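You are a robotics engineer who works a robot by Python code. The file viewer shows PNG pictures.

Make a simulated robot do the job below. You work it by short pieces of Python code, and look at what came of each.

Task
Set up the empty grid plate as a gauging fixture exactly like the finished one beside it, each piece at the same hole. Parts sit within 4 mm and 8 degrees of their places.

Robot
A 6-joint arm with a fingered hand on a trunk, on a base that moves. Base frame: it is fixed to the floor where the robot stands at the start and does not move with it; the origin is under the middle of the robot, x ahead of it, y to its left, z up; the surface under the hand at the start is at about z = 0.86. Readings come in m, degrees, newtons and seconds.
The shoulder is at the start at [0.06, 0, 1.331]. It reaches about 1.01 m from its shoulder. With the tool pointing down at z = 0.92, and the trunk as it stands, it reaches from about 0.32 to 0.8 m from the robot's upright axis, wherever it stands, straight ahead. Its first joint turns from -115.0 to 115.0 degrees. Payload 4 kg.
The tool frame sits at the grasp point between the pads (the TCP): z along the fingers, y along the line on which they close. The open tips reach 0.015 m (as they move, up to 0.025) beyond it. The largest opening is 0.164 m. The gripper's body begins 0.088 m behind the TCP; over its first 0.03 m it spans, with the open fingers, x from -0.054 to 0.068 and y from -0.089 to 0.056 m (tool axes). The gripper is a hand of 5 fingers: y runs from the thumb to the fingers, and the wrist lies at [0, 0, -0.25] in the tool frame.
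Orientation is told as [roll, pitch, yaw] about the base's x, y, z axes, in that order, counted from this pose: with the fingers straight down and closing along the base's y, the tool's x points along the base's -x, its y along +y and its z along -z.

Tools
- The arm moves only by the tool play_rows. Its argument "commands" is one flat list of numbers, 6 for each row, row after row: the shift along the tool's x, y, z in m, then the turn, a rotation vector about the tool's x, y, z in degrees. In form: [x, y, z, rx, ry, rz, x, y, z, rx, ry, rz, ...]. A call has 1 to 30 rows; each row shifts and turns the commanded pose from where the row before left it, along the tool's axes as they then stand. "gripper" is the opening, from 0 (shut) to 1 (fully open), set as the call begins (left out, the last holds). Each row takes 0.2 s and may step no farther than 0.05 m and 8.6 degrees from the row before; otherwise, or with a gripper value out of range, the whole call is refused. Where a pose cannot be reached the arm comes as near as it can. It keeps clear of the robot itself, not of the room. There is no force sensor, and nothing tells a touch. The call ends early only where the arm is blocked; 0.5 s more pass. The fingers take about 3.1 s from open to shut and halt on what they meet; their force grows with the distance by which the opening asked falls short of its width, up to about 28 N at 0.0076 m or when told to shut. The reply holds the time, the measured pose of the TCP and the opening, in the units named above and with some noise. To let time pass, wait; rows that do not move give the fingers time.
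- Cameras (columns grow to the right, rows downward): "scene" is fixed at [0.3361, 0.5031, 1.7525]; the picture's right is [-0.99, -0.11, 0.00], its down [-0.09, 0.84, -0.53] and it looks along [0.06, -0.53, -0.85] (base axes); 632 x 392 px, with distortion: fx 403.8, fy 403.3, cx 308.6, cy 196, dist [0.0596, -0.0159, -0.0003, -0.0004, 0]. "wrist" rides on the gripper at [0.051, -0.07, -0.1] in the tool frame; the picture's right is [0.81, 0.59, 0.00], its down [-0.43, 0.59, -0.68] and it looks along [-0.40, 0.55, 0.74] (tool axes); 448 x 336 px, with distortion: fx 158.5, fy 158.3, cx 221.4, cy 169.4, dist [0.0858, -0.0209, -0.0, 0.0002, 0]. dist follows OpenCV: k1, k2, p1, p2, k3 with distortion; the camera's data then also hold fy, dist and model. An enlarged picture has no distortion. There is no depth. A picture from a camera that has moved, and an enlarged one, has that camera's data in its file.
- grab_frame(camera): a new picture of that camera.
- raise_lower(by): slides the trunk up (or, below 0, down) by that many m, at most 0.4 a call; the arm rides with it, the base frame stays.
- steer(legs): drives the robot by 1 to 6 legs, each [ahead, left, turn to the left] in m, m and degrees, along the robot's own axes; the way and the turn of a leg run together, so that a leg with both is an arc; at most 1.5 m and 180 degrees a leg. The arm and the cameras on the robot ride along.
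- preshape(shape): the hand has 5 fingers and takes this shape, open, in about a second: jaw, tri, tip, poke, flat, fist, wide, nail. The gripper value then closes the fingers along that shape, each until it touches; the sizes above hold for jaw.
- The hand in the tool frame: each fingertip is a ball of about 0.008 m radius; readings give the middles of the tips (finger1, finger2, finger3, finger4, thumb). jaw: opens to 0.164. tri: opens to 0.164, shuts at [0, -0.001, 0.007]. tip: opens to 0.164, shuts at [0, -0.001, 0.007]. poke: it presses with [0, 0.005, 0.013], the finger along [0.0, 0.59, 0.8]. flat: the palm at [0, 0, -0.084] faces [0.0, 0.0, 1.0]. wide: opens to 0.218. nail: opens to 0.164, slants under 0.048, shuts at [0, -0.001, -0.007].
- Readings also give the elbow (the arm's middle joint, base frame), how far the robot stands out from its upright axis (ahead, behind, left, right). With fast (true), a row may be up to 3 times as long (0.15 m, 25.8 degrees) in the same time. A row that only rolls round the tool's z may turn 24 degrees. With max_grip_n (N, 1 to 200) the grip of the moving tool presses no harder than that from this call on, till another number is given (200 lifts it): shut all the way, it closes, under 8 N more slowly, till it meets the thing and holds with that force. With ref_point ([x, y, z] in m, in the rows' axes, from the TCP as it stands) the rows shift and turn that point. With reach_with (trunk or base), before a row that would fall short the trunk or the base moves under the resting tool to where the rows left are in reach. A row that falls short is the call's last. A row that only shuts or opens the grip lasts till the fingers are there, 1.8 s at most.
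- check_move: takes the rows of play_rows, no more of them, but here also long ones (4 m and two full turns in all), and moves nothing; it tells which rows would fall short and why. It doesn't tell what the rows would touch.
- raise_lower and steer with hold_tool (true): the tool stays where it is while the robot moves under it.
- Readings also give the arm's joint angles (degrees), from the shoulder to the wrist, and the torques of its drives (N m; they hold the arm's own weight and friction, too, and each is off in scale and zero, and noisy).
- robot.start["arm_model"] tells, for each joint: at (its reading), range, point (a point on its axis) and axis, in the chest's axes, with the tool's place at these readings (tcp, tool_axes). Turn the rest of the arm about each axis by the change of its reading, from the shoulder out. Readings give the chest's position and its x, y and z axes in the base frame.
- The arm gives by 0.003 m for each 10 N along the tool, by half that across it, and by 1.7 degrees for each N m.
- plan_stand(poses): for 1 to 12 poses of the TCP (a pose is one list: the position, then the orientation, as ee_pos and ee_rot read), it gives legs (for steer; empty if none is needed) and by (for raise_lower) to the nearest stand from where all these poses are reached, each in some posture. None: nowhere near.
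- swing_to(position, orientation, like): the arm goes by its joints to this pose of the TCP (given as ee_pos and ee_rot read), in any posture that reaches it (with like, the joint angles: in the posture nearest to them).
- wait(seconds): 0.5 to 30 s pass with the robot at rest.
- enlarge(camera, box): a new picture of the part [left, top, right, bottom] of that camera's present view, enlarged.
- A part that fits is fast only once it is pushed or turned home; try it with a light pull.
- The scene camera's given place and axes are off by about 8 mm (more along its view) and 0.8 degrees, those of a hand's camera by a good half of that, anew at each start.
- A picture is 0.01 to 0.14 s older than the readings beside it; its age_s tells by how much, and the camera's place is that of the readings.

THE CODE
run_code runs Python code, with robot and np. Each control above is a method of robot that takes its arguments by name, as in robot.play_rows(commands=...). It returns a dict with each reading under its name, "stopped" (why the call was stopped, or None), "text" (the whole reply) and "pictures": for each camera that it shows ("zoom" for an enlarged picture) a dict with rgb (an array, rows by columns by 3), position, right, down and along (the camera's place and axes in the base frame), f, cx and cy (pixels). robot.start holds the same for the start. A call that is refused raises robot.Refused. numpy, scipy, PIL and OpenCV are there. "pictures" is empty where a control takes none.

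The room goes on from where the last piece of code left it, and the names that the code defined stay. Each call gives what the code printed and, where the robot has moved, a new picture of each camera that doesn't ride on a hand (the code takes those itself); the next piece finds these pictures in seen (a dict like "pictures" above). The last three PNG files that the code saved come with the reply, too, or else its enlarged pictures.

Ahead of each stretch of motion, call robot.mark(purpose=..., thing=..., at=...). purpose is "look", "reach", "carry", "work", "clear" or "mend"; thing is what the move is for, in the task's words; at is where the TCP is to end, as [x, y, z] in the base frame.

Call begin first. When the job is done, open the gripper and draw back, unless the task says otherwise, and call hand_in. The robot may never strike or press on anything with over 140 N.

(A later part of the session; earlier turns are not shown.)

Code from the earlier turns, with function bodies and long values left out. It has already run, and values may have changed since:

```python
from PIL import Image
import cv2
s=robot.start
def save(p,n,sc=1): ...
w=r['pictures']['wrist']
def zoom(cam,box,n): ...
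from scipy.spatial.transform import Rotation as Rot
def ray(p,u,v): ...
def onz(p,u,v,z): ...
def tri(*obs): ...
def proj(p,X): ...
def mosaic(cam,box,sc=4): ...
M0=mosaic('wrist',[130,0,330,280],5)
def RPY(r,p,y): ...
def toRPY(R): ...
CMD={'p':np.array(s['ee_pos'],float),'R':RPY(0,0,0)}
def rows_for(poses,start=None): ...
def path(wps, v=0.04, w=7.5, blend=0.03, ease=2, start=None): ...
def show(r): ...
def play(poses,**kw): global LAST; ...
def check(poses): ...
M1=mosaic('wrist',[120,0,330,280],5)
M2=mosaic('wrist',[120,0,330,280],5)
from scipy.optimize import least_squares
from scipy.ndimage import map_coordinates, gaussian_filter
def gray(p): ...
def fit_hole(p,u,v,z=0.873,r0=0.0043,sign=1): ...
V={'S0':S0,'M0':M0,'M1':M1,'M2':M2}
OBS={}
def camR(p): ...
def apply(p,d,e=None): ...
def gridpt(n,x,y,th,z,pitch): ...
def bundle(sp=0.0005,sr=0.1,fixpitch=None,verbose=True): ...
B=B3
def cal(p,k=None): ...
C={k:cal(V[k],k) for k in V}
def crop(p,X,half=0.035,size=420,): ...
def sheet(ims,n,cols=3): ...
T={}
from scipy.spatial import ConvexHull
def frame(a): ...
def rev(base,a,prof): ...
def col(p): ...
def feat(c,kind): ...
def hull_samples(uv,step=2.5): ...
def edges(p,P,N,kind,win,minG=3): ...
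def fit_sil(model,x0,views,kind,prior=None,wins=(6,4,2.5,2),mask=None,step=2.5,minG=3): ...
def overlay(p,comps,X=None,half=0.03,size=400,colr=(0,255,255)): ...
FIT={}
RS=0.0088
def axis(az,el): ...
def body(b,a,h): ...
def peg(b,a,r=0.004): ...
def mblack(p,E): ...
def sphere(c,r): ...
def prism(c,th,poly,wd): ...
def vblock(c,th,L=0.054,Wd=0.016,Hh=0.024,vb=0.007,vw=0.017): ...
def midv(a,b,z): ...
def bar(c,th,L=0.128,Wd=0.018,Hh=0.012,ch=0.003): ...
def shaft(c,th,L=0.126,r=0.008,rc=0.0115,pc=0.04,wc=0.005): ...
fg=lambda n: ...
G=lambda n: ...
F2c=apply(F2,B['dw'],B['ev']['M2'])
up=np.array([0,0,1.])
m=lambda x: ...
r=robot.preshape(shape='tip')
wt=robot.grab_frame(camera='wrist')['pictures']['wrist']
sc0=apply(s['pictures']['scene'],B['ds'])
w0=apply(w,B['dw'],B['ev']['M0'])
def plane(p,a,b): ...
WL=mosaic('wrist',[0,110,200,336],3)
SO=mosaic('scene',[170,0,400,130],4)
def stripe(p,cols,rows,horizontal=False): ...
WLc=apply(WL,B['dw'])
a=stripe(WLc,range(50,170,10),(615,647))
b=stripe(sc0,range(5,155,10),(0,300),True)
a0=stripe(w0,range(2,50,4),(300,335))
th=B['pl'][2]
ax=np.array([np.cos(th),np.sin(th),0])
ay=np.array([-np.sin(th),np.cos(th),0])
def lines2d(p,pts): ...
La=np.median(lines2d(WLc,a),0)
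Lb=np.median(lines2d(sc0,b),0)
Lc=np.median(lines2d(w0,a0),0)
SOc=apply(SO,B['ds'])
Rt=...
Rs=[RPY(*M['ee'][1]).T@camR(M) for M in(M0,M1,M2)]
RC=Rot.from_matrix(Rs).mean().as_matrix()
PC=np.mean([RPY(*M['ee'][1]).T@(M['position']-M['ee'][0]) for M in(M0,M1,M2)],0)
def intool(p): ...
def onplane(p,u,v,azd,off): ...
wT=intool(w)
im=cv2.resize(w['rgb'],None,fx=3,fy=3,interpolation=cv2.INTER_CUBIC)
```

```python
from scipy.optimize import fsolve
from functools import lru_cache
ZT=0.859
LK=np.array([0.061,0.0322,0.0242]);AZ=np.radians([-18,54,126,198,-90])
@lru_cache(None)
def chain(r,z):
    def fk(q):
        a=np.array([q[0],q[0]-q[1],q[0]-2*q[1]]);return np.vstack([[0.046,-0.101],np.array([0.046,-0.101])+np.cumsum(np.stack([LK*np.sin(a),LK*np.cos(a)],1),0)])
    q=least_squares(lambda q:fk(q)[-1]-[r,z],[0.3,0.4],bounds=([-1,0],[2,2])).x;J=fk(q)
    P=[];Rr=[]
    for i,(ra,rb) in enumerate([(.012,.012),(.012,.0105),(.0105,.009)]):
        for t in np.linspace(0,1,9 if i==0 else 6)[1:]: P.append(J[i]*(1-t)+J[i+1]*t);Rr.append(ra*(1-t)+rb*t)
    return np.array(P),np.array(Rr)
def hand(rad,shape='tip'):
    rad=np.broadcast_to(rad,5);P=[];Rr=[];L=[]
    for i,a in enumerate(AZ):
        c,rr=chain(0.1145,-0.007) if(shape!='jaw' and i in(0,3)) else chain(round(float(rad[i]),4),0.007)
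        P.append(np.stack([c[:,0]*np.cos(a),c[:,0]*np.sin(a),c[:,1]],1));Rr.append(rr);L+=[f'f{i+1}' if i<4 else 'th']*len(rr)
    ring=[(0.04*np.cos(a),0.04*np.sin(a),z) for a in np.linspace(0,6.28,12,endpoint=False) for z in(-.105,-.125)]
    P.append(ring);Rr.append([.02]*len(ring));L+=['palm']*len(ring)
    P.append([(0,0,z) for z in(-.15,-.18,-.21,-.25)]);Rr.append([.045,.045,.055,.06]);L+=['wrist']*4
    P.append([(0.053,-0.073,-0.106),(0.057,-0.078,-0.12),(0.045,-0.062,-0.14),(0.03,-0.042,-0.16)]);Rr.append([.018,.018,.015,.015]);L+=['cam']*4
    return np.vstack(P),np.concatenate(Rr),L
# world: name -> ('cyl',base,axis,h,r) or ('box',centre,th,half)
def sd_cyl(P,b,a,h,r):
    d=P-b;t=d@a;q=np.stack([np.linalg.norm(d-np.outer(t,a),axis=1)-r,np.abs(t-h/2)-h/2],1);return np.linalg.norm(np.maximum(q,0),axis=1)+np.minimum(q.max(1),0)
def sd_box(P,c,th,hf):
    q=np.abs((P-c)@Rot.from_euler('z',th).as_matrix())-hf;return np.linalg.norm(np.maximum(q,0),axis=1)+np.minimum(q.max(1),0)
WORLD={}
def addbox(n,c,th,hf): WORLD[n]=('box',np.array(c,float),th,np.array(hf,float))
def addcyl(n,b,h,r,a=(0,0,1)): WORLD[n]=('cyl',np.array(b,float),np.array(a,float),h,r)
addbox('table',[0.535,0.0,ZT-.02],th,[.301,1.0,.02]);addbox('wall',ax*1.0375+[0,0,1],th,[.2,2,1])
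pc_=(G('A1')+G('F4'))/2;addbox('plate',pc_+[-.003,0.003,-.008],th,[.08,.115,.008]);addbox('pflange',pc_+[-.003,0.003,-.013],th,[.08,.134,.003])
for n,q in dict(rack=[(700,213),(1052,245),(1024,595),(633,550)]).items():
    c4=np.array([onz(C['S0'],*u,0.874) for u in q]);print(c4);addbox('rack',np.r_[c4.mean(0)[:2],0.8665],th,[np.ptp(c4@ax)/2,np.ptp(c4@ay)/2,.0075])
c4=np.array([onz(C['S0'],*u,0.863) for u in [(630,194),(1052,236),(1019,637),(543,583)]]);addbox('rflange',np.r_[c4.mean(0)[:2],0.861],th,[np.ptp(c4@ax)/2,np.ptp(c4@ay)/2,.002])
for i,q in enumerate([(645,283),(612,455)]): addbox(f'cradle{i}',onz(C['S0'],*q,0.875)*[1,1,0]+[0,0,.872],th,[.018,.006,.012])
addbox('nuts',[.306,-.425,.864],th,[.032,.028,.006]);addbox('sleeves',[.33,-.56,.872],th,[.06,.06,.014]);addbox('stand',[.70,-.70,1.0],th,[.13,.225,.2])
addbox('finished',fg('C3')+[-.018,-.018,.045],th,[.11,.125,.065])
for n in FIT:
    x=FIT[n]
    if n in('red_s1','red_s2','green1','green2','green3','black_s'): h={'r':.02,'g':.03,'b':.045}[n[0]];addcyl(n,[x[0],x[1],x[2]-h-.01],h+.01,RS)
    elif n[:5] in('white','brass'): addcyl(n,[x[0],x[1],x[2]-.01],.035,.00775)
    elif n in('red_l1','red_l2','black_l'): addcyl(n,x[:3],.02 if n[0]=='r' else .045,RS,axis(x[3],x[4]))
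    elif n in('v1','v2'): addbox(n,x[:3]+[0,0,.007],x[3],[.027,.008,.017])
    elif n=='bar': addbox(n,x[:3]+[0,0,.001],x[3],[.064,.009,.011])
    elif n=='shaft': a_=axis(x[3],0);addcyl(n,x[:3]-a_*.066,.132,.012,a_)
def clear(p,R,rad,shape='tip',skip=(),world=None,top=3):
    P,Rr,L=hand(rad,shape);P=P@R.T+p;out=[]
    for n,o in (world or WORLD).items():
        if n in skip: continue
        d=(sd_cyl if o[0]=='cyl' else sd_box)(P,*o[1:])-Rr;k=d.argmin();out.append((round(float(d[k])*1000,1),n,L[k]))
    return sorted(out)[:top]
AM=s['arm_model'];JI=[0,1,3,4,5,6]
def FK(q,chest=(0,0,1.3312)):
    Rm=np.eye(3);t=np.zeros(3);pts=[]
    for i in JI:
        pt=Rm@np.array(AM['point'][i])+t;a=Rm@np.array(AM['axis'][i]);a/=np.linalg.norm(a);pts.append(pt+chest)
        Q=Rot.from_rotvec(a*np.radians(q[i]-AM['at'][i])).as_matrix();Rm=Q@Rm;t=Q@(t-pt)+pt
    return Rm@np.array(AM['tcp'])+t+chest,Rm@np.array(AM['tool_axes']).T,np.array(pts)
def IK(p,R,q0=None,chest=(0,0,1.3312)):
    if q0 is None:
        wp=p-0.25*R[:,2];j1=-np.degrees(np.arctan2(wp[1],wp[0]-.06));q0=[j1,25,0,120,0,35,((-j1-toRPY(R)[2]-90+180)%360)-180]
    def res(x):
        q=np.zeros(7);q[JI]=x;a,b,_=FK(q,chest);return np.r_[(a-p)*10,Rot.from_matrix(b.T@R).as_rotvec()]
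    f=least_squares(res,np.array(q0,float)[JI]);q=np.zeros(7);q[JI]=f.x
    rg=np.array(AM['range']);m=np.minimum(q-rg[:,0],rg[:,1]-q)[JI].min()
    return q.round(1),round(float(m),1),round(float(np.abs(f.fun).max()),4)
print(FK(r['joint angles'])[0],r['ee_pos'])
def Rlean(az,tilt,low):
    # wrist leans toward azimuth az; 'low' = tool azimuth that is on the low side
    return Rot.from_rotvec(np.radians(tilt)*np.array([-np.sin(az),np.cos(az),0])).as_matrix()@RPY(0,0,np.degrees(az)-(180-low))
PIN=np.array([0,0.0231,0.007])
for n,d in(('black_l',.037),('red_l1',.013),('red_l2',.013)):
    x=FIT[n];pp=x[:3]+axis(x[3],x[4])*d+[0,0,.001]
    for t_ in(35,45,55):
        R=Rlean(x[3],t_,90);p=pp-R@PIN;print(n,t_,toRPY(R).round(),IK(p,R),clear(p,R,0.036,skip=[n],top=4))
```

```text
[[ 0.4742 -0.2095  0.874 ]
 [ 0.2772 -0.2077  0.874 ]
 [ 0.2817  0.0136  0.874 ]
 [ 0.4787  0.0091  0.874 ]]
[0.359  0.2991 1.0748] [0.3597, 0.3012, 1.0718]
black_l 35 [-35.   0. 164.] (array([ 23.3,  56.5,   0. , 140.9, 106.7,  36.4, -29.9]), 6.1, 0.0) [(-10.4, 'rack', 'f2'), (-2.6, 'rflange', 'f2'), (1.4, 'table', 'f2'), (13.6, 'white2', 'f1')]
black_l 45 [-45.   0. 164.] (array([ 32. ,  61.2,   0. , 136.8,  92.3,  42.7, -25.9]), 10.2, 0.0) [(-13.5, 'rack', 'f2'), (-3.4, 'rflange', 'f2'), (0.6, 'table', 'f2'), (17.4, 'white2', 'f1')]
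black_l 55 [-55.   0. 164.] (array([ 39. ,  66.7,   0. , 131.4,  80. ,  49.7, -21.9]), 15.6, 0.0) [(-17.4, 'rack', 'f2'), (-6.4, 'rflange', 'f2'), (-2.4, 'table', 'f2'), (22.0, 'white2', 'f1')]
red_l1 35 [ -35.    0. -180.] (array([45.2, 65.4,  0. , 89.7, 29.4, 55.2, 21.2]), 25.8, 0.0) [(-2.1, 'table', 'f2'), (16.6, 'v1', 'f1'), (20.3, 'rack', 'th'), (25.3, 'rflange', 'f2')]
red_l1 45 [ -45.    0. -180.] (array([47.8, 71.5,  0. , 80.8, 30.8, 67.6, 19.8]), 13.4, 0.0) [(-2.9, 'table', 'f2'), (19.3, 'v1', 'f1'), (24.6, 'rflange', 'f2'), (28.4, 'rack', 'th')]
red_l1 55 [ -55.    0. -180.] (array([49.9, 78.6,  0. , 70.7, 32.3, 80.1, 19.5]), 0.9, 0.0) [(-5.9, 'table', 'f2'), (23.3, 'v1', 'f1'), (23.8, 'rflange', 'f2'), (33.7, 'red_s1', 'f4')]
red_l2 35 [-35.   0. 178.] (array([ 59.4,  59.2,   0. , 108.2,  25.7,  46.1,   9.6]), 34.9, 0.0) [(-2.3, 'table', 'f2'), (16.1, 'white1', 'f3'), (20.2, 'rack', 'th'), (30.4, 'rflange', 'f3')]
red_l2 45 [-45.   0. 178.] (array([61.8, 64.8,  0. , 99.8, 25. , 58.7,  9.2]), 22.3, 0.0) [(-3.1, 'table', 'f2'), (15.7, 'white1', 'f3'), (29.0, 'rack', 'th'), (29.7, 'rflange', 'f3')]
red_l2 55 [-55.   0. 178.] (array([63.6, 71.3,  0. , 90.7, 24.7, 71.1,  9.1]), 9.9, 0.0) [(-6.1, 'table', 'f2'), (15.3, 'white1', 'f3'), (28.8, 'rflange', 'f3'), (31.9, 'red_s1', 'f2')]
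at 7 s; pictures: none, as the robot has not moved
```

```python
@lru_cache(None)
def chain(r,z):
    def fk(q):
        a=np.array([q[0],q[0]-q[1],q[0]-2*q[1]]);return np.vstack([[0.046,-0.101],np.array([0.046,-0.101])+np.cumsum(np.stack([LK*np.sin(a),LK*np.cos(a)],1),0)])
    q=least_squares(lambda q:fk(q)[-1]-[r,z],[0.3,0.4],bounds=([-1,0],[2,2])).x;J=fk(q)
    P=[];Rr=[]
    for i,(ra,rb) in enumerate([(.012,.012),(.012,.010),(.010,.0083)]):
        for t in np.linspace(0,1,9 if i==0 else 6)[1:]: P.append(J[i]*(1-t)+J[i+1]*t);Rr.append(ra*(1-t)+rb*t)
    return np.array(P),np.array(Rr)
print(chain(0.0168,0.007)[0][[7,12,17]],chain(0.0286,0.007)[0][[7,12,17]])
x=FIT['black_l']
for t_ in(35,40,45,50):
    for d in(.024,.028,.032):
        pp=x[:3]+axis(x[3],x[4])*d+[0,0,.0015]
        R=Rlean(x[3],t_,90);p=pp-R@PIN;print(t_,d,clear(p,R,0.033,'jaw',skip=['black_l'],top=3))
for hole in('E4','B4'):
  for azd in(-180,-135,-90,-60,-30,0,45,90):
    for t_ in (45,):
        R=Rlean(np.radians(azd),t_,-90);p=G(hole)+[0,0,.028]-R@PIN
        print(hole,azd,t_,IK(p,R)[:2],IK(p,R,chest=(0,0,1.45))[1],clear(p,R,[.0085,.0286,.0286,.0085,.0085],'jaw',skip=['black_l'],top=2))
```

```text
[[ 0.046  -0.04  ]
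 [ 0.0338 -0.0102]
 [ 0.0168  0.007 ]] [[ 0.0556 -0.0408]
 [ 0.0457 -0.0101]
 [ 0.0286  0.007 ]]
35 0.024 [(-7.1, 'rack', 'f2'), (0.1, 'rflange', 'f2'), (3.0, 'table', 'f2')]
35 0.028 [(-7.2, 'rack', 'f2'), (-0.4, 'rflange', 'f2'), (3.3, 'table', 'f2')]
35 0.032 [(-7.6, 'rack', 'f2'), (-0.4, 'rflange', 'f2'), (3.6, 'table', 'f2')]
40 0.024 [(-9.0, 'rack', 'f2'), (-0.5, 'rflange', 'f2'), (2.7, 'table', 'f2')]
40 0.028 [(-9.1, 'rack', 'f2'), (-0.5, 'rflange', 'f2'), (3.1, 'table', 'f2')]
40 0.032 [(-9.3, 'rack', 'f2'), (-0.6, 'rflange', 'f2'), (3.4, 'table', 'f2')]
45 0.024 [(-9.3, 'rack', 'f2'), (-1.1, 'rflange', 'f2'), (2.5, 'table', 'f2')]
45 0.028 [(-11.2, 'rack', 'f2'), (-1.0, 'rflange', 'f2'), (2.8, 'table', 'f2')]
45 0.032 [(-11.1, 'rack', 'f2'), (-0.9, 'rflange', 'f2'), (3.1, 'table', 'f2')]
50 0.024 [(-11.2, 'rack', 'f2'), (-2.7, 'rflange', 'f2'), (1.3, 'table', 'f3')]
50 0.028 [(-13.1, 'rack', 'f2'), (-2.3, 'rflange', 'f2'), (1.7, 'table', 'f3')]
50 0.032 [(-13.0, 'rack', 'f2'), (-2.0, 'rflange', 'f2'), (2.0, 'table', 'f3')]
E4 -180 45 (array([-42.8,  62.5,   0. , 138.5,  33. , -61.6,  16.1]), 8.5) 16.4 [(-2.7, 'plate', 'th'), (7.3, 'pflange', 'th')]
E4 -135 45 (array([ -2.9,  62.6,   0. , 138.5, -32.6, -61.9, -15.9]), 8.5) 16.1 [(-2.7, 'plate', 'th'), (7.3, 'pflange', 'th')]
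E4 -90 45 (array([   7.4,   60.3,    0. ,  119.7,   82.6,   45. , -180. ]), -8.0) -13.6 [(-2.7, 'plate', 'th'), (7.3, 'pflange', 'th')]
E4 -60 45 (array([   2.5,   63.6,    0. ,  103.6,   48.5,   52.8, -166.4]), 5.6) 2.5 [(-2.7, 'plate', 'th'), (3.1, 'green2', 'f4')]
E4 -30 45 (array([  -5.6,   68.4,    0. ,   88.7,   27.1,   64.7, -165.5]), 6.5) 5.5 [(-12.9, 'green2', 'th'), (-2.6, 'plate', 'th')]
E4 0 45 (array([ -15.1,   72.3,    0. ,   78.4,   11.1,   73.6, -172.4]), -0.4) -0.5 [(-2.6, 'plate', 'th'), (2.2, 'brass4', 'f4')]
E4 45 45 (array([-30.2,  72.3,   0. ,  78.3, -10.9,  73.7, 172.4]), -0.4) -0.6 [(-2.7, 'plate', 'th'), (0.1, 'brass4', 'f1')]
E4 90 45 (array([-44. ,  66. ,   0. ,  95.6, -36.4,  58.9, 164.6]), 7.4) 5.6 [(-2.7, 'plate', 'th'), (7.3, 'pflange', 'th')]
B4 -180 45 (array([ -57.4,   60. ,    0. ,  128. , -128.6,   49.6,  188.8]), -16.8) 28.7 [(-2.7, 'plate', 'th'), (7.3, 'pflange', 'th')]
B4 -135 45 (array([-28. ,  61.2,   0. , 134.9, -13.8, -60.5,  -5.3]), 12.1) 16.7 [(-2.7, 'plate', 'th'), (7.3, 'pflange', 'th')]
B4 -90 45 (array([  -9.5,   60.4,    0. ,  119. ,   98.9,   44.9, -179.1]), -7.1) -12.7 [(-2.7, 'plate', 'th'), (7.3, 'pflange', 'th')]
B4 -60 45 (array([ -10.7,   64.1,    0. ,  101.7,   59.1,   51.1, -162.7]), 9.3) 5.9 [(-2.7, 'plate', 'th'), (1.1, 'brass4', 'th')]
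B4 -30 45 (array([ -16.7,   70.3,    0. ,   83.5,   34.5,   65.2, -159.3]), 12.7) 11.9 [(-2.6, 'plate', 'th'), (7.4, 'pflange', 'th')]
B4 0 45 (array([ -24.8,   76.7,    0. ,   67.8,   17.6,   78.3, -165.6]), 2.7) 1.4 [(-2.6, 'plate', 'th'), (7.4, 'pflange', 'th')]
B4 45 45 (array([-38.4,  80.1,   0. ,  60.1,  -4.7,  84.6, 175.7]), -3.7) -7.6 [(-2.7, 'finished', 'palm'), (-2.7, 'plate', 'th')]
B4 90 45 (array([-51.5,  72.7,   0. ,  77.3, -27.8,  70.4, 160.7]), 10.6) 11.1 [(-49.4, 'finished', 'cam'), (-2.7, 'plate', 'th')]
at 7 s; pictures: none, as the robot has not moved
```

```python
def gval(r): return (r-0.008)/0.082
def toolpose(p):
    # TCP pose implied by the wrist camera's reported place
    R=camR(p)@RC.T;return np.array(p['position'])-R@PC,R
def yawpath(p_list,y0,y1):
    P=np.array([CMD['p']]+[np.array(q,float) for q in p_list]);L=np.r_[0,np.cumsum(np.linalg.norm(np.diff(P,axis=0),axis=1))]
    return [(P[i],RPY(0,0,y0+(y1-y0)*L[i]/L[-1])) for i in range(1,len(P))]
def pathclear(ps,rad,shape='tip',skip=()):
    print(sorted([clear(p,R,rad,shape,skip,top=1)[0]+(i,) for i,(p,R) in enumerate(ps)])[:3])
bs=FIT['black_s']
tgt=np.array([bs[0],bs[1],0.945])
ps=path(yawpath([(0.52,0.10,1.04),(0.61,-0.10,0.985),tgt],28,-120),w=8.3)
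check(ps);pathclear(ps,0.05);print(len(ps),clear(np.r_[bs[:2],0.911],RPY(0,0,-120),0.024,skip=['black_s']))
robot.mark(purpose='reach',thing='black standoff',at=[float(bs[0]),float(bs[1]),0.911])
r=play(ps,gripper=gval(0.024));print(r['fingertips'])
M3=mosaic('wrist',[90,0,400,270],5);M3['ee']=(r['ee_pos'],r['ee_rot']);print(toolpose(M3)[0],toRPY(toolpose(M3)[1]))
save(M3,'a.png')
```

```text
every row is in reach
fingertips at the last pose, as now bent (base frame): [[0.641, 0.002, 0.954], [0.707, -0.101, 0.939], [0.654, -0.193, 0.939], [0.533, -0.187, 0.954], [0.539, -0.065, 0.939]]
[(39.3, 'black_s', 'th', 19), (42.2, 'black_s', 'f3', 18), (51.0, 'black_s', 'f3', 17)]
20 [(17.6, 'v2', 'f1'), (21.8, 'bar', 'f3'), (26.2, 'brass1', 'f4')]
t 11.4 pos [0.6154, -0.11, 0.9438] rot [-0.2, 0.1, -120.2] err mm [-2.7  1.  -1.2] gap 0.0312 stopped None j [11.4, 53.6, 0.0, 92.3, 0.2, 34.2, 18.6]
[[0.1122, -0.0364, -0.0102], [0.0139, 0.0196, 0.0074], [-0.0144, 0.02, 0.0055], [-0.1124, -0.0363, -0.0102], [0.0002, -0.0237, 0.0069]]
[ 0.6159 -0.109   0.9445] [  -0.3615   -0.0409 -120.2231]
at 11 s; pictures: scene, a.png
```

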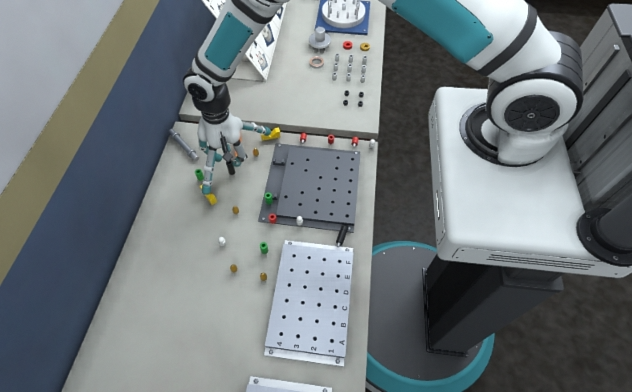

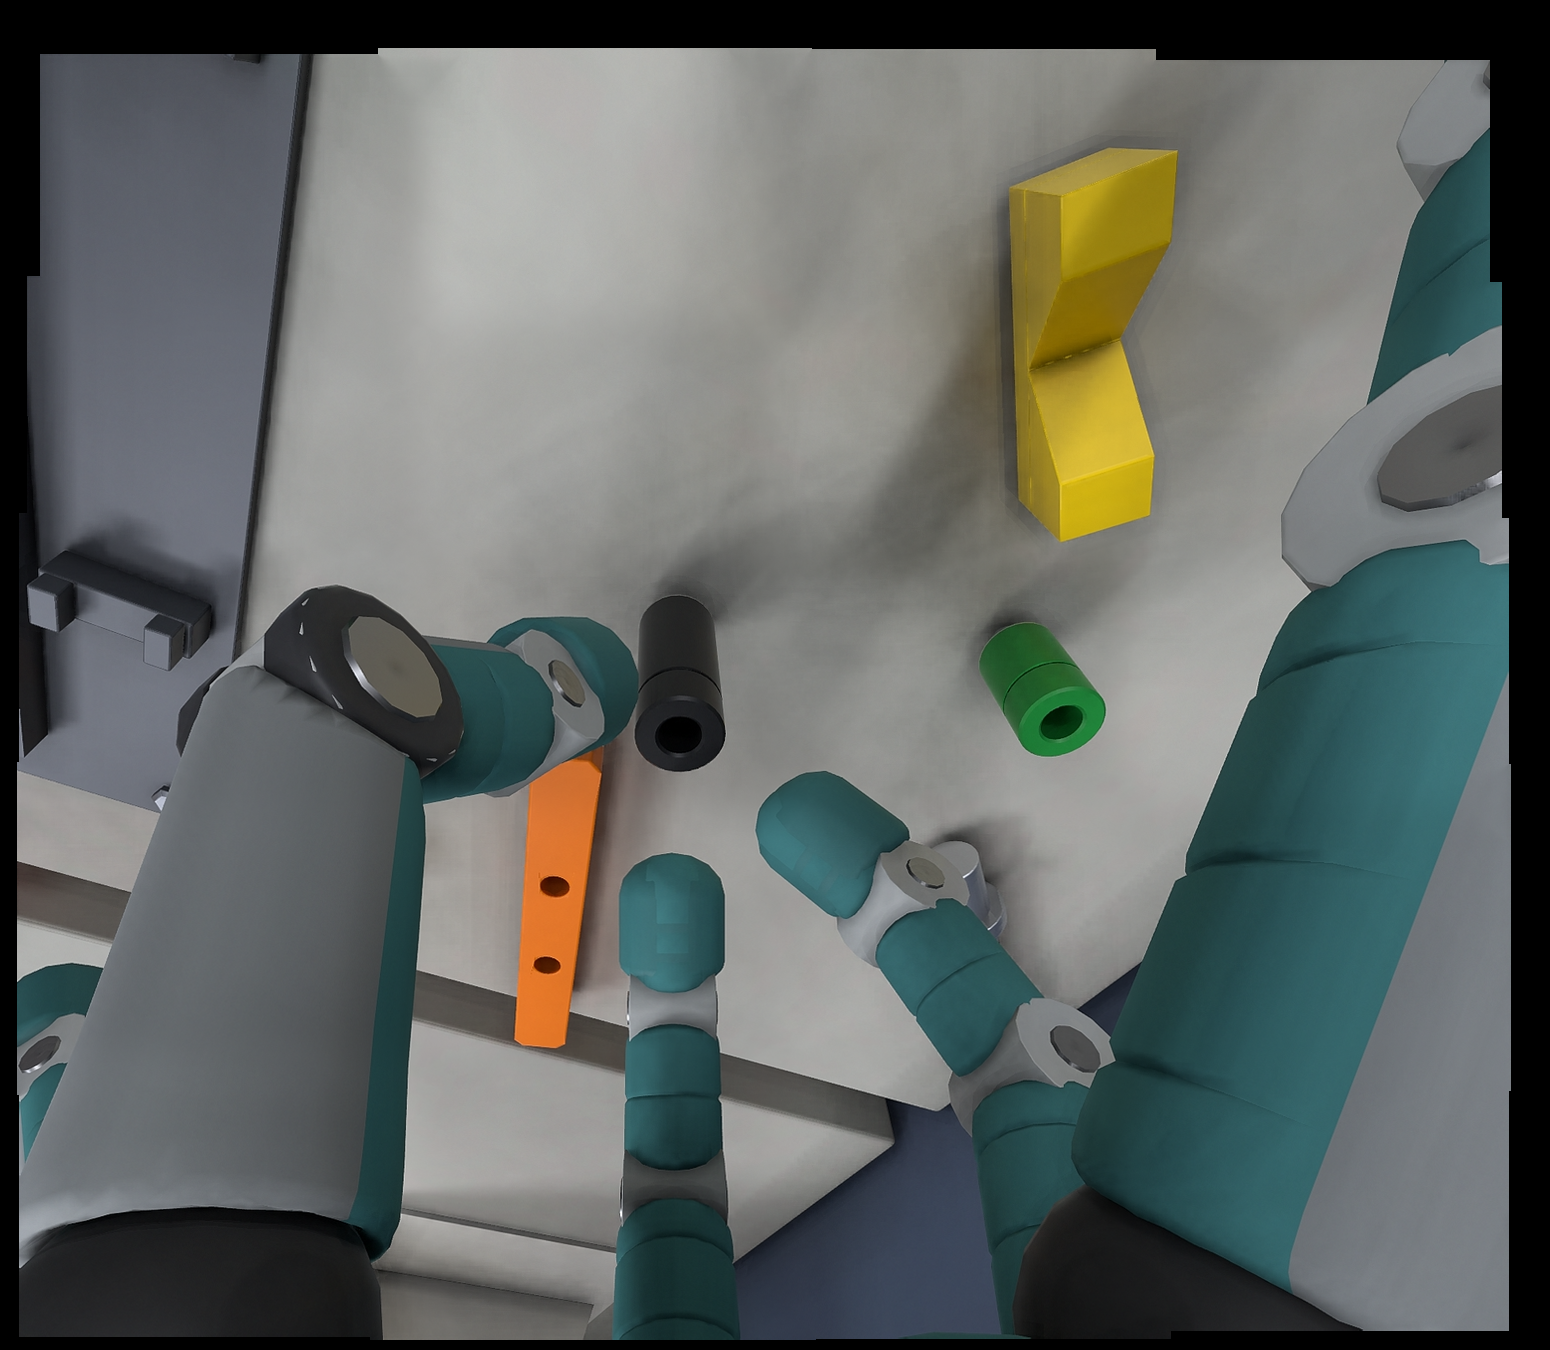

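```python
V['M3']=M3;OBS['M3']={}
PT={'pblack':T['black_s'][0],'pgreen3':T['green3'][0],'pbar1':T['bar1'][0],'pbar2':T['bar2'][0],'pgreen1':T['green1'][0],'pgreen2':T['green2'][0],'preds1':T['red_s1'][0],'preds2':T['red_s2'][0]}
PG={'S0':dict(pblack=(399,289),pgreen3=(246,335),pbar1=(440,158),pbar2=(443,207)),'M0':dict(pblack=(334,1058),pgreen3=(278,1095),pbar1=(191,919),pbar2=(248,946)),'M3':dict(pblack=(679,736),pgreen3=(1062,722),pbar1=(547,965),pbar2=(554,886))}
ims=[]
for k in PG:
    for n,(u,v) in PG[k].items():
        uv,r_,e=fit_hole(V[k],u,v,z=PT[n][2]);OBS[k][n]=uv;print(k,n,(uv-[u,v]).round(1),round(r_*1000,2),round(e*1000,2))
def bundle(sp=0.0005,sr=0.1,fixpitch=0.036,verbose=True,extra=None):
    rn=sorted({n for k in OBS for n in OBS[k] if n[0]=='r'});pn=sorted({n for k in OBS for n in OBS[k] if n[0]=='p'});wv=[k for k in OBS if k[0]!='S']
    x0=np.r_[B['ds'],B['dw'],B['pl'],B['fp'],B['rz'],np.concatenate([B['rk'][n] for n in rn]),np.concatenate([PT[n] for n in pn]),np.concatenate([B['ev'].get(k,np.zeros(6)) for k in wv])]
    i1=21+2*len(rn);i2=i1+3*len(pn)
    def unpack(x):
        return x[:6],x[6:12],x[12:17],x[17:20],x[20],dict(zip(rn,x[21:i1].reshape(-1,2))),dict(zip(pn,x[i1:i2].reshape(-1,3))),dict(zip(wv,x[i2:].reshape(-1,6)))
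    def res(x,det=False):
        ds,dw,pl,fp,rz,rk,pt,ev=unpack(x);out=[];D={}
        for k in OBS:
            c=apply(V[k],ds) if k[0]=='S' else apply(V[k],dw,ev[k])
            X=[pt[n] if n[0]=='p' else np.r_[rk[n],rz] if n[0]=='r' else gridpt(n[1:],*fp,pl[3],pl[4]) if n[0]=='f' else gridpt(n,*pl) for n in OBS[k]]
            e=proj(c,np.array(X))-np.array(list(OBS[k].values()));D[k]=e;out.append(e.ravel()/0.2)
        if det: return D
        out+= [ds[:3]/0.008,ds[3:]/np.radians(0.8),dw[:3]/0.004,dw[3:]/np.radians(0.45)]
        for k in wv: out+=[ev[k][:3]/sp,ev[k][3:]/np.radians(sr)]
        if fixpitch: out.append([(pl[4]-fixpitch)/1e-6])
        return np.concatenate(out)
    f=least_squares(res,x0,x_scale=0.001,loss='soft_l1')
    ds,dw,pl,fp,rz,rk,pt,ev=unpack(f.x);sd=np.sqrt(np.diag(np.linalg.inv(f.jac.T@f.jac)))
    if verbose:
        print('cost',f.cost,{k:round(float(np.sqrt((e**2).mean())),2) for k,e in res(f.x,True).items()})
        print('scene',ds[:3]*1000,np.degrees(ds[3:]));print('wrist(tool axes)',RC@dw[:3]*1000,np.degrees(dw[3:]),'sd',sd[6:9]*1000,np.degrees(sd[9:12]))
        print('plate',pl[:2],np.degrees(pl[2]),pl[3],pl[4]*1000,'sd',sd[12:17]*1000,'rack z',rz)
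        for k in wv: print(k,(ev[k][:3]*1000).round(2),np.degrees(ev[k][3:]).round(3))
    return dict(ds=ds,dw=dw,pl=pl,fp=fp,rz=rz,rk=rk,ev=ev,pt=pt)
B4_=bundle();print(B4_['pt'])
B5_=bundle(fixpitch=None)
```

```text
S0 pblack [ 0.  -0.1] 4.3 0.15
S0 pgreen3 [-0.7 -0.4] 4.26 0.06
S0 pbar1 [-0.1 -0. ] 4.16 0.06
S0 pbar2 [ 0.2 -0. ] 4.15 0.1
M0 pblack [-0.4 -0.1] 4.16 0.17
M0 pgreen3 [-0.6  0.2] 4.14 0.11
M0 pbar1 [0.1 0.5] 4.27 0.08
M0 pbar2 [-0.3 -0.1] 4.25 0.09
M3 pblack [-0.7 -1.1] 4.57 0.12
M3 pgreen3 [-0.9  0.2] 4.39 0.03
M3 pbar1 [-0.4 -0. ] 4.36 0.03
M3 pbar2 [0.3 0.3] 4.36 0.03
cost 12.482885355295439 {'S0': 0.07, 'M0': 0.05, 'M1': 0.04, 'M2': 0.04, 'M3': 0.02}
scene [-3.0623 -9.5726 -2.9271] [ 0.0413 -0.3328 -0.0344]
wrist(tool axes) [-2.4869 -0.1895  1.569 ] [ 0.3443 -0.1029  0.1656] sd [0.3789 2.7069 2.9482] [0.0599 0.08   0.0748]
plate [0.3168 0.2971] -1.2934712834554158 0.875277680716116 35.99998815993095 sd [0.613  0.4165 1.2335 3.9948 0.001 ] rack z 0.8741985130101079
M0 [-0.1  -0.49 -0.32] [ 0.002  0.002 -0.085]
M1 [0.18 0.64 0.64] [ 0.017 -0.014  0.024]
M2 [-0.04 -0.03 -0.06] [-0.065 -0.01   0.033]
M3 [-0.04  0.   -0.1 ] [-0.008 -0.024  0.001]
{'pbar1': array([ 0.6259, -0.229 ,  0.881 ]), 'pbar2': array([ 0.6168, -0.1941,  0.8811]), 'pblack': array([ 0.6186, -0.1121,  0.9136]), 'pgreen3': array([ 0.6975, -0.085 ,  0.8986])}
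cost 12.322105095677003 {'S0': 0.07, 'M0': 0.05, 'M1': 0.04, 'M2': 0.04, 'M3': 0.02}
scene [-3.115  -9.6415 -2.3916] [ 0.0445 -0.3309 -0.0316]
wrist(tool axes) [-2.526  -0.2298  1.5182] [ 0.344  -0.1052  0.1687] sd [0.3905 2.6898 2.9267] [0.0602 0.0798 0.0746]
plate [0.3169 0.2969] -1.2968915573980095 0.8755139298283517 35.974077232003836 sd [0.6333 0.6083 1.224  3.9862 0.0443] rack z 0.8744287567297662
M0 [-0.07 -0.23 -0.35] [ 0.003  0.004 -0.084]
M1 [0.17 0.7  0.64] [ 0.017 -0.012  0.025]
M2 [-0.03 -0.19 -0.08] [-0.068 -0.011  0.034]
M3 [-0.08 -0.01 -0.05] [-0.012 -0.022 -0.001]
at 11 s; pictures: none, as the robot has not moved
```

```python
B=B4_
C={k:cal(V[k],k) for k in V}
mT=intool(M3)
im=M3['rgb'].copy()
for i,a in enumerate(AZ):
    if i in(0,3): continue
    t_=[0.024*np.cos(a),0.024*np.sin(a),0.007]
    uv=proj(mT,sphere(t_,0.008));h=uv[ConvexHull(uv).vertices];cv2.polylines(im,[h.round().astype(np.int32)],True,(255,255,0),1,cv2.LINE_AA)
    c,_=chain(0.024,0.007);uv=proj(mT,np.stack([c[:,0]*np.cos(a),c[:,0]*np.sin(a),c[:,1]],1));cv2.polylines(im,[uv.round().astype(np.int32)],False,(255,0,0),1,cv2.LINE_AA)
Image.fromarray(im[520:1320,200:1200]).resize((1400,1120),Image.LANCZOS).save('a.png')
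for nm,(u,v),azd,off in [('tPIP',(393,668),-90,.0105),('tDIP',(567,682),-90,.009),('2PIP',(1078,1049),54,-.0105),('2DIP',(926,873),54,-.009)]:
    print(nm,onplane(mT,u,v,azd,off))
print(chain(0.024,0.007)[0][[7,12,17]])
m0T=intool(M0);im=M0['rgb'].copy()
for a in AZ:
    t_=[0.09*np.cos(a),0.09*np.sin(a),0.007]
    uv=proj(m0T,sphere(t_,0.008));h=uv[ConvexHull(uv).vertices];cv2.polylines(im,[h.round().astype(np.int32)],True,(255,255,0),1,cv2.LINE_AA)
sheet([cv2.resize(im[y:y+250,x:x+250],None,fx=2,fy=2) for x,y in((0,150),(345,980),(750,150))],'b.png')
```

```text
tPIP [ 0.0559 -0.0409]
tDIP [ 0.0355 -0.0137]
2PIP [ 0.0525 -0.0399]
2DIP [ 0.0393 -0.009 ]
[[ 0.0521 -0.0403]
 [ 0.0412 -0.01  ]
 [ 0.024   0.007 ]]
at 11 s; pictures: a.png, b.png
```

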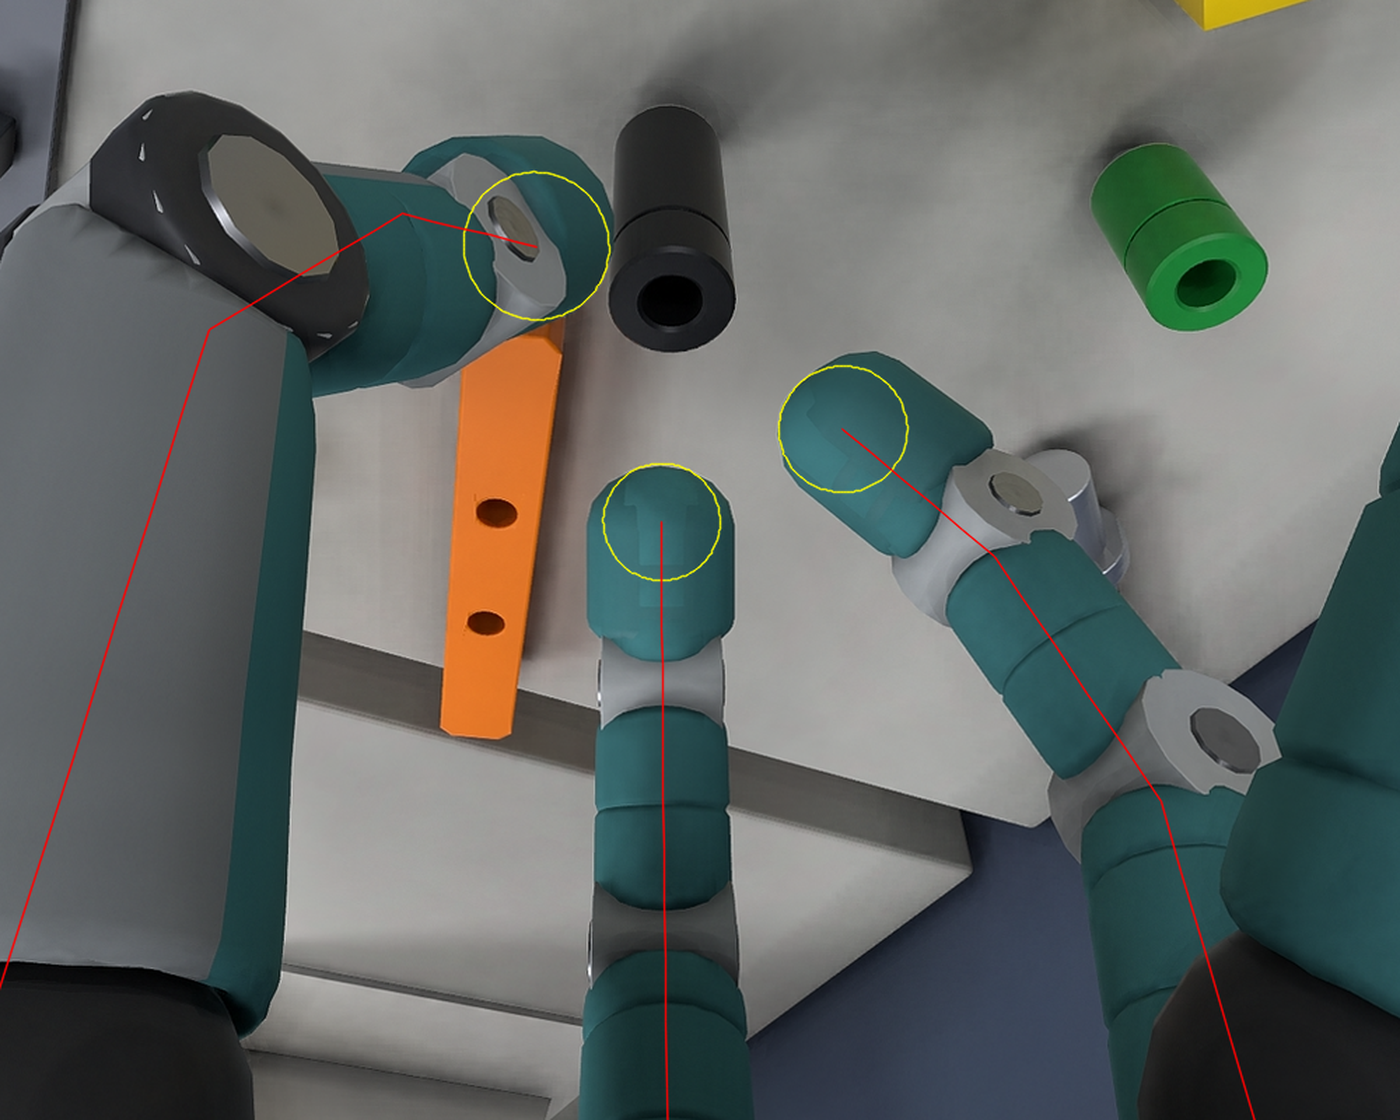

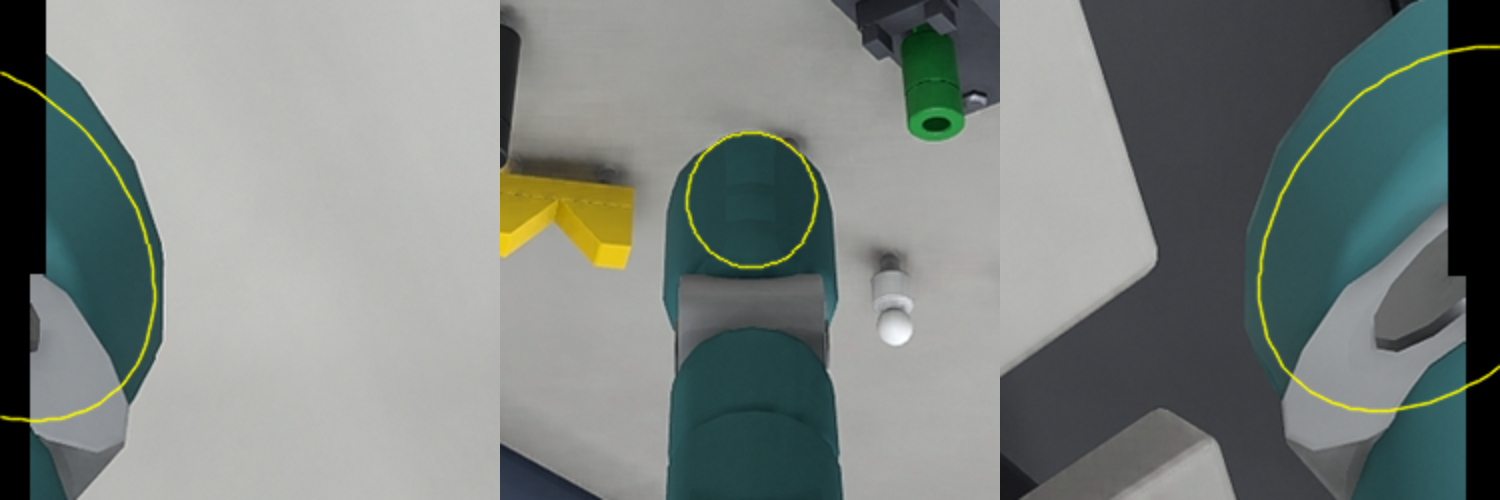

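```python
def refit():
    for n,kind,h,vs in [('red_s1','red',.02,'S0 M0'),('red_s2','red',.02,'S0 M0 M1'),('green1','green',.03,'S0 M0 M1'),('green2','green',.03,'S0 M0 M1'),('green3','green',.03,'S0 M0 M3'),('black_s','black',.045,'S0 M0 M3')]:
        m=lambda x:[body([x[0],x[1],x[2]-h],up,h)]
        x,e,nn=fit_sil(m,FIT[n][:3],[C[k] for k in vs.split()],kind);FIT[n][:3]=x;print(n,(x*1000).round(2))
old=FIT['red_s2'][:3].copy();refit();dlt=FIT['red_s2'][:3]-old;print(dlt)
for n in FIT:
    if n not in('red_s1','red_s2','green1','green2','green3','black_s'): FIT[n][:3]+=dlt
G=lambda n:gridpt(n,*B['pl'])
def wristnow():
    return robot.grab_frame(camera='wrist')['pictures']['wrist']
def here():
    return toolpose(wristnow())
def offset():
    p,R=here();return p-CMD['p'],Rot.from_matrix(R@CMD['R'].T).as_rotvec(degrees=True)
def hold(n=1): return [(CMD['p'].copy(),CMD['R'].copy())]*n
def settle(ps,n=2): return ps+[ps[-1]]*n
print(offset())
bs=FIT['black_s'];want=np.array([bs[0],bs[1],bs[2]-0.012+0.007])
e=offset()[0]
ps=settle(path([(want-e*0.6+[0,0,.02],CMD['R']),(want-e*0.6,CMD['R'])],v=0.015,blend=0.004,ease=1))
r=play(ps);print('off',offset(),'to want',(here()[0]-want)*1000)
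M4=mosaic('wrist',[170,90,290,200],4);save(M4,'a.png',2)
```

```text
red_s1 [ 362.31 -247.    889.19]
red_s2 [485.53  25.39 893.27]
green1 [503.89 -29.01 903.16]
green2 [493.11 106.35 899.24]
green3 [697.35 -84.9  899.32]
black_s [ 618.79 -111.88  914.38]
[ 0.0008 -0.0009  0.    ]
(array([-0.0022,  0.002 , -0.0005]), array([ 0.146 ,  0.3332, -0.2232]))
t 12.7 pos [0.619, -0.1132, 0.9104] rot [-0.3, -0.1, -120.1] err mm [-1.1 -0.1  0.7] gap 0.0313 stopped None j [11.6, 58.5, 0.0, 89.2, 0.2, 32.5, 18.3]
off (array([-0.0019, -0.0001,  0.0002]), array([ 0.1658,  0.3294, -0.0028])) to want [-0.5887 -1.2843  0.4742]
at 13 s; pictures: scene, a.png
```

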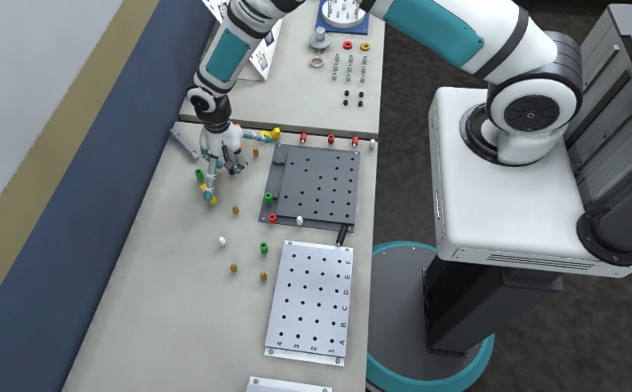

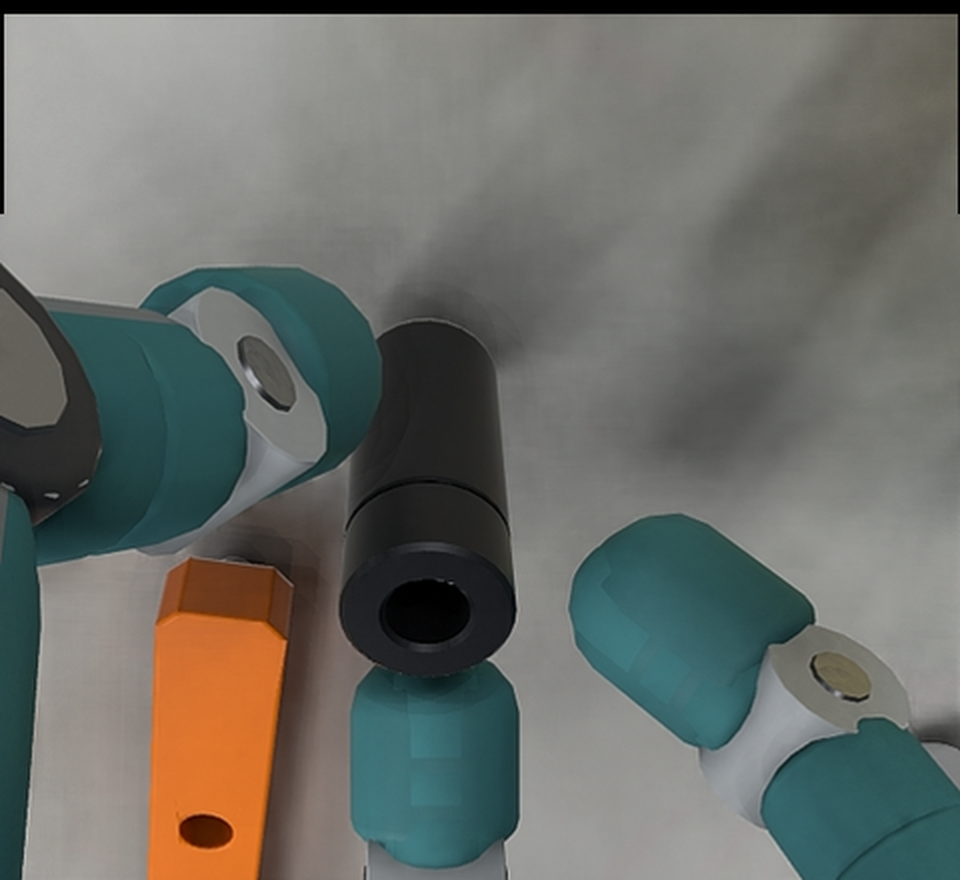

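```python
def notteal(p,E):
    c=col(p);ok=np.ones(len(E),bool)
    for dx,dy in((0,0),(4,0),(-4,0),(0,4),(0,-4)):
        v=np.stack([map_coordinates(c[...,i],[E[:,1]+dy,E[:,0]+dx],order=1,mode='nearest') for i in range(3)],-1)
        ok&=~((v[:,2]-v[:,0]>14)&(v[:,1]-v[:,0]>14)&(np.abs(v[:,1]-v[:,2])<0.35*(v[:,1]-v[:,0])+4))
    return ok
M4c=cal(M4)
m=lambda x:[body([x[0],x[1],bs[2]-.045],up,.045)]
x,e,nn=fit_sil(m,bs[:2],[M4c],'black',mask=notteal);print((x-bs[:2])*1000,e,nn,'piece minus TCP',(x-here()[0][:2])*1000)
Image.fromarray(overlay(M4c,m(x),size=700)).save('a.png')
```

```text
[-1.8934 -1.0775] 0.18109580647558232 [124] piece minus TCP [-1.3047  0.2069]
at 13 s; pictures: a.png
```

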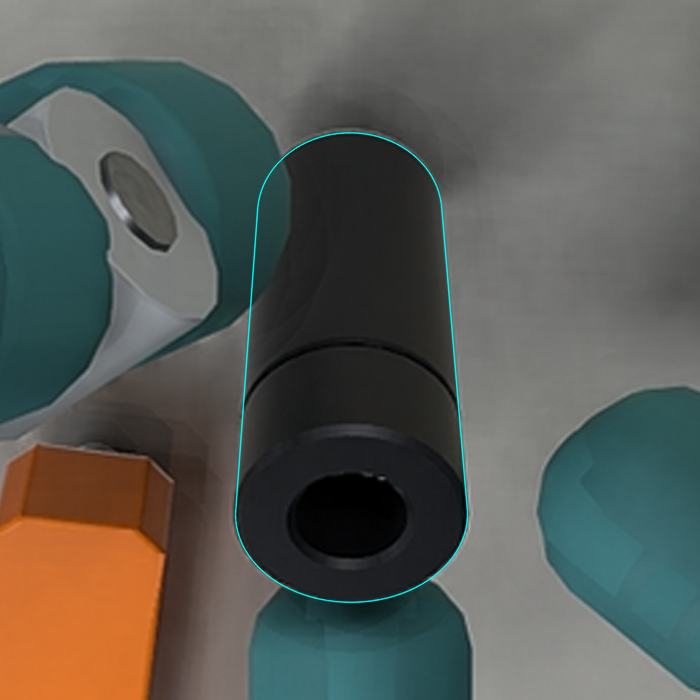

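```python
r=play([(CMD['p']+[-0.0012,0.0002,0],CMD['R'])]*2)
r=play(hold(2),gripper=0,max_grip_n=7);print(r['fingertips'],r['joint torques'])
M5=mosaic('wrist',[170,90,290,200],4);save(M5,'a.png',2)
```

```text
t 13.2 pos [0.618, -0.1128, 0.91] rot [-0.2, -0.1, -120.1] err mm [-0.9  0.1  0.3] gap 0.0313 stopped None j [11.6, 58.3, 0.0, 89.6, 0.2, 32.2, 18.3]
t 14.9 pos [0.618, -0.1126, 0.9097] rot [-0.2, -0.1, -120.1] err mm [-0.9  0.3  0. ] gap 0.0113 stopped None j [11.6, 58.3, 0.0, 89.6, 0.2, 32.2, 18.3]
[[0.1011, -0.0328, -0.0011], [0.009, 0.0128, 0.0066], [-0.0094, 0.0122, 0.0055], [-0.1007, -0.0325, -0.0007], [0.0004, -0.0123, 0.007]] [-0.89, -24.94, 0.16, -7.12, 0.0, 0.11, -0.02]
at 15 s; pictures: scene, a.png
```

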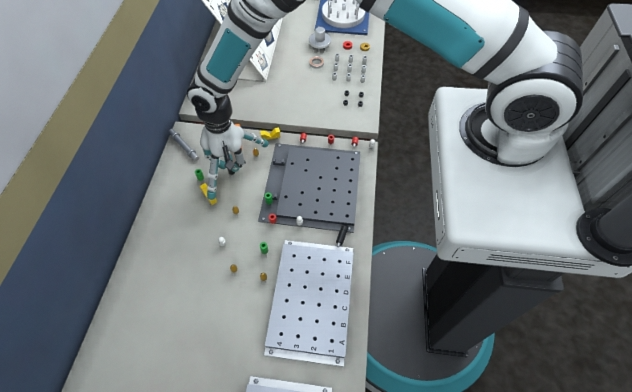

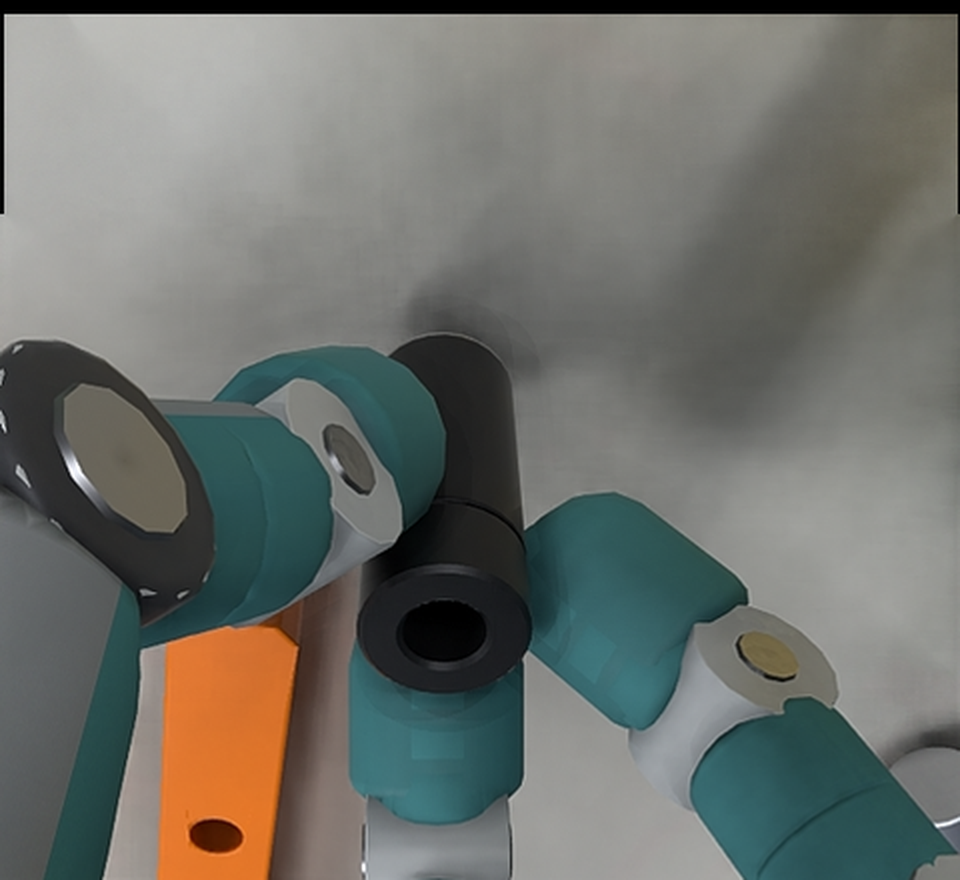

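```python
def axt(a,b): 
    v=np.array([np.tan(a),np.tan(b),-1.]);return v/np.linalg.norm(v)
def fit_ring(p,c,a,r,sign=1,rng=0.3,mask=None):
    # edge points of a circle round c with normal a
    g=gray(p);u,v,a=frame(a);pts=[]
    for t in np.linspace(0,2*np.pi,72,endpoint=False):
        rr=np.linspace(r*(1-rng),r*(1+rng),50);X=c+np.outer(rr,u*np.cos(t)+v*np.sin(t));uv=proj(p,X)
        d=gaussian_filter(np.gradient(map_coordinates(g,[uv[:,1],uv[:,0]],order=1))*sign,1.5);k=int(np.argmax(d))
        if 0<k<49: pts.append(uv[k])
    return np.array(pts)
def inhand_cyl(M,kind,h,top0,zsig=0.0005,tilt0=(0,0),wins=(8,5,3,2),mask=notteal):
    p=intool(M)
    m=lambda x:[body(x[:3]-axt(x[3],x[4])*h,axt(x[3],x[4]),h)]
    x,e,nn=fit_sil(m,[*top0,*tilt0],[p],kind,mask=mask,wins=wins,step=1.5,prior=lambda x:np.r_[(x[2]-top0[2])/zsig*0.5,(x[3:]-tilt0)/np.radians(3)*0.5])
    a=axt(x[3],x[4]);print('top',(x[:3]*1000).round(2),'tilt',np.degrees(x[3:]).round(2),'at tips',((x[:3]+a*(0.007-x[2])/a[2])*1000).round(2),'peg tip',((x[:3]-a*(h+.01))*1000).round(2),round(e,2),nn)
    return x,overlay(p,m(x)+[peg(x[:3]-a*h,a)],size=600,half=0.03)
x4,i4=inhand_cyl(M4,'black',.045,[0,0,-0.0045],zsig=0.005)
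x5,i5=inhand_cyl(M5,'black',.045,[0,0,-0.0045],zsig=0.005)
x4,i4=inhand_cyl(M4,'black',.045,[0,0,-0.0045],zsig=0.00002)
x5,i5=inhand_cyl(M5,'black',.045,[0,0,-0.0045],zsig=0.00002)
p=intool(M5);q=crop(p,[0,0,.007],0.035,600);im=q['rgb'].copy()
for t_ in np.array(r['fingertips'])[[1,2,4]]:
    uv=proj(q,sphere(t_,0.008));h=uv[ConvexHull(uv).vertices];cv2.polylines(im,[h.round().astype(np.int32)],True,(255,255,0),1,cv2.LINE_AA)
sheet([i4,i5,im],'a.png')
```

```text
top [-0.63 -0.99 -4.21] tilt [-0.1  -0.13] at tips [-0.61 -0.96  7.  ] peg tip [-0.54 -0.86 50.79] 0.14 [210]
top [-0.85  2.08 -4.45] tilt [-1.21  0.64] at tips [-0.61  1.96  7.  ] peg tip [ 0.31  1.47 50.54] 0.24 [122]
top [-0.64 -0.96 -4.2 ] tilt [-0.13 -0.13] at tips [-0.61 -0.94  7.  ] peg tip [-0.51 -0.84 50.8 ] 0.21 [211]
top [-0.72  1.9  -4.5 ] tilt [-1.06  0.37] at tips [-0.5   1.83  7.  ] peg tip [ 0.3   1.55 50.49] 0.14 [122]
at 15 s; pictures: a.png
```

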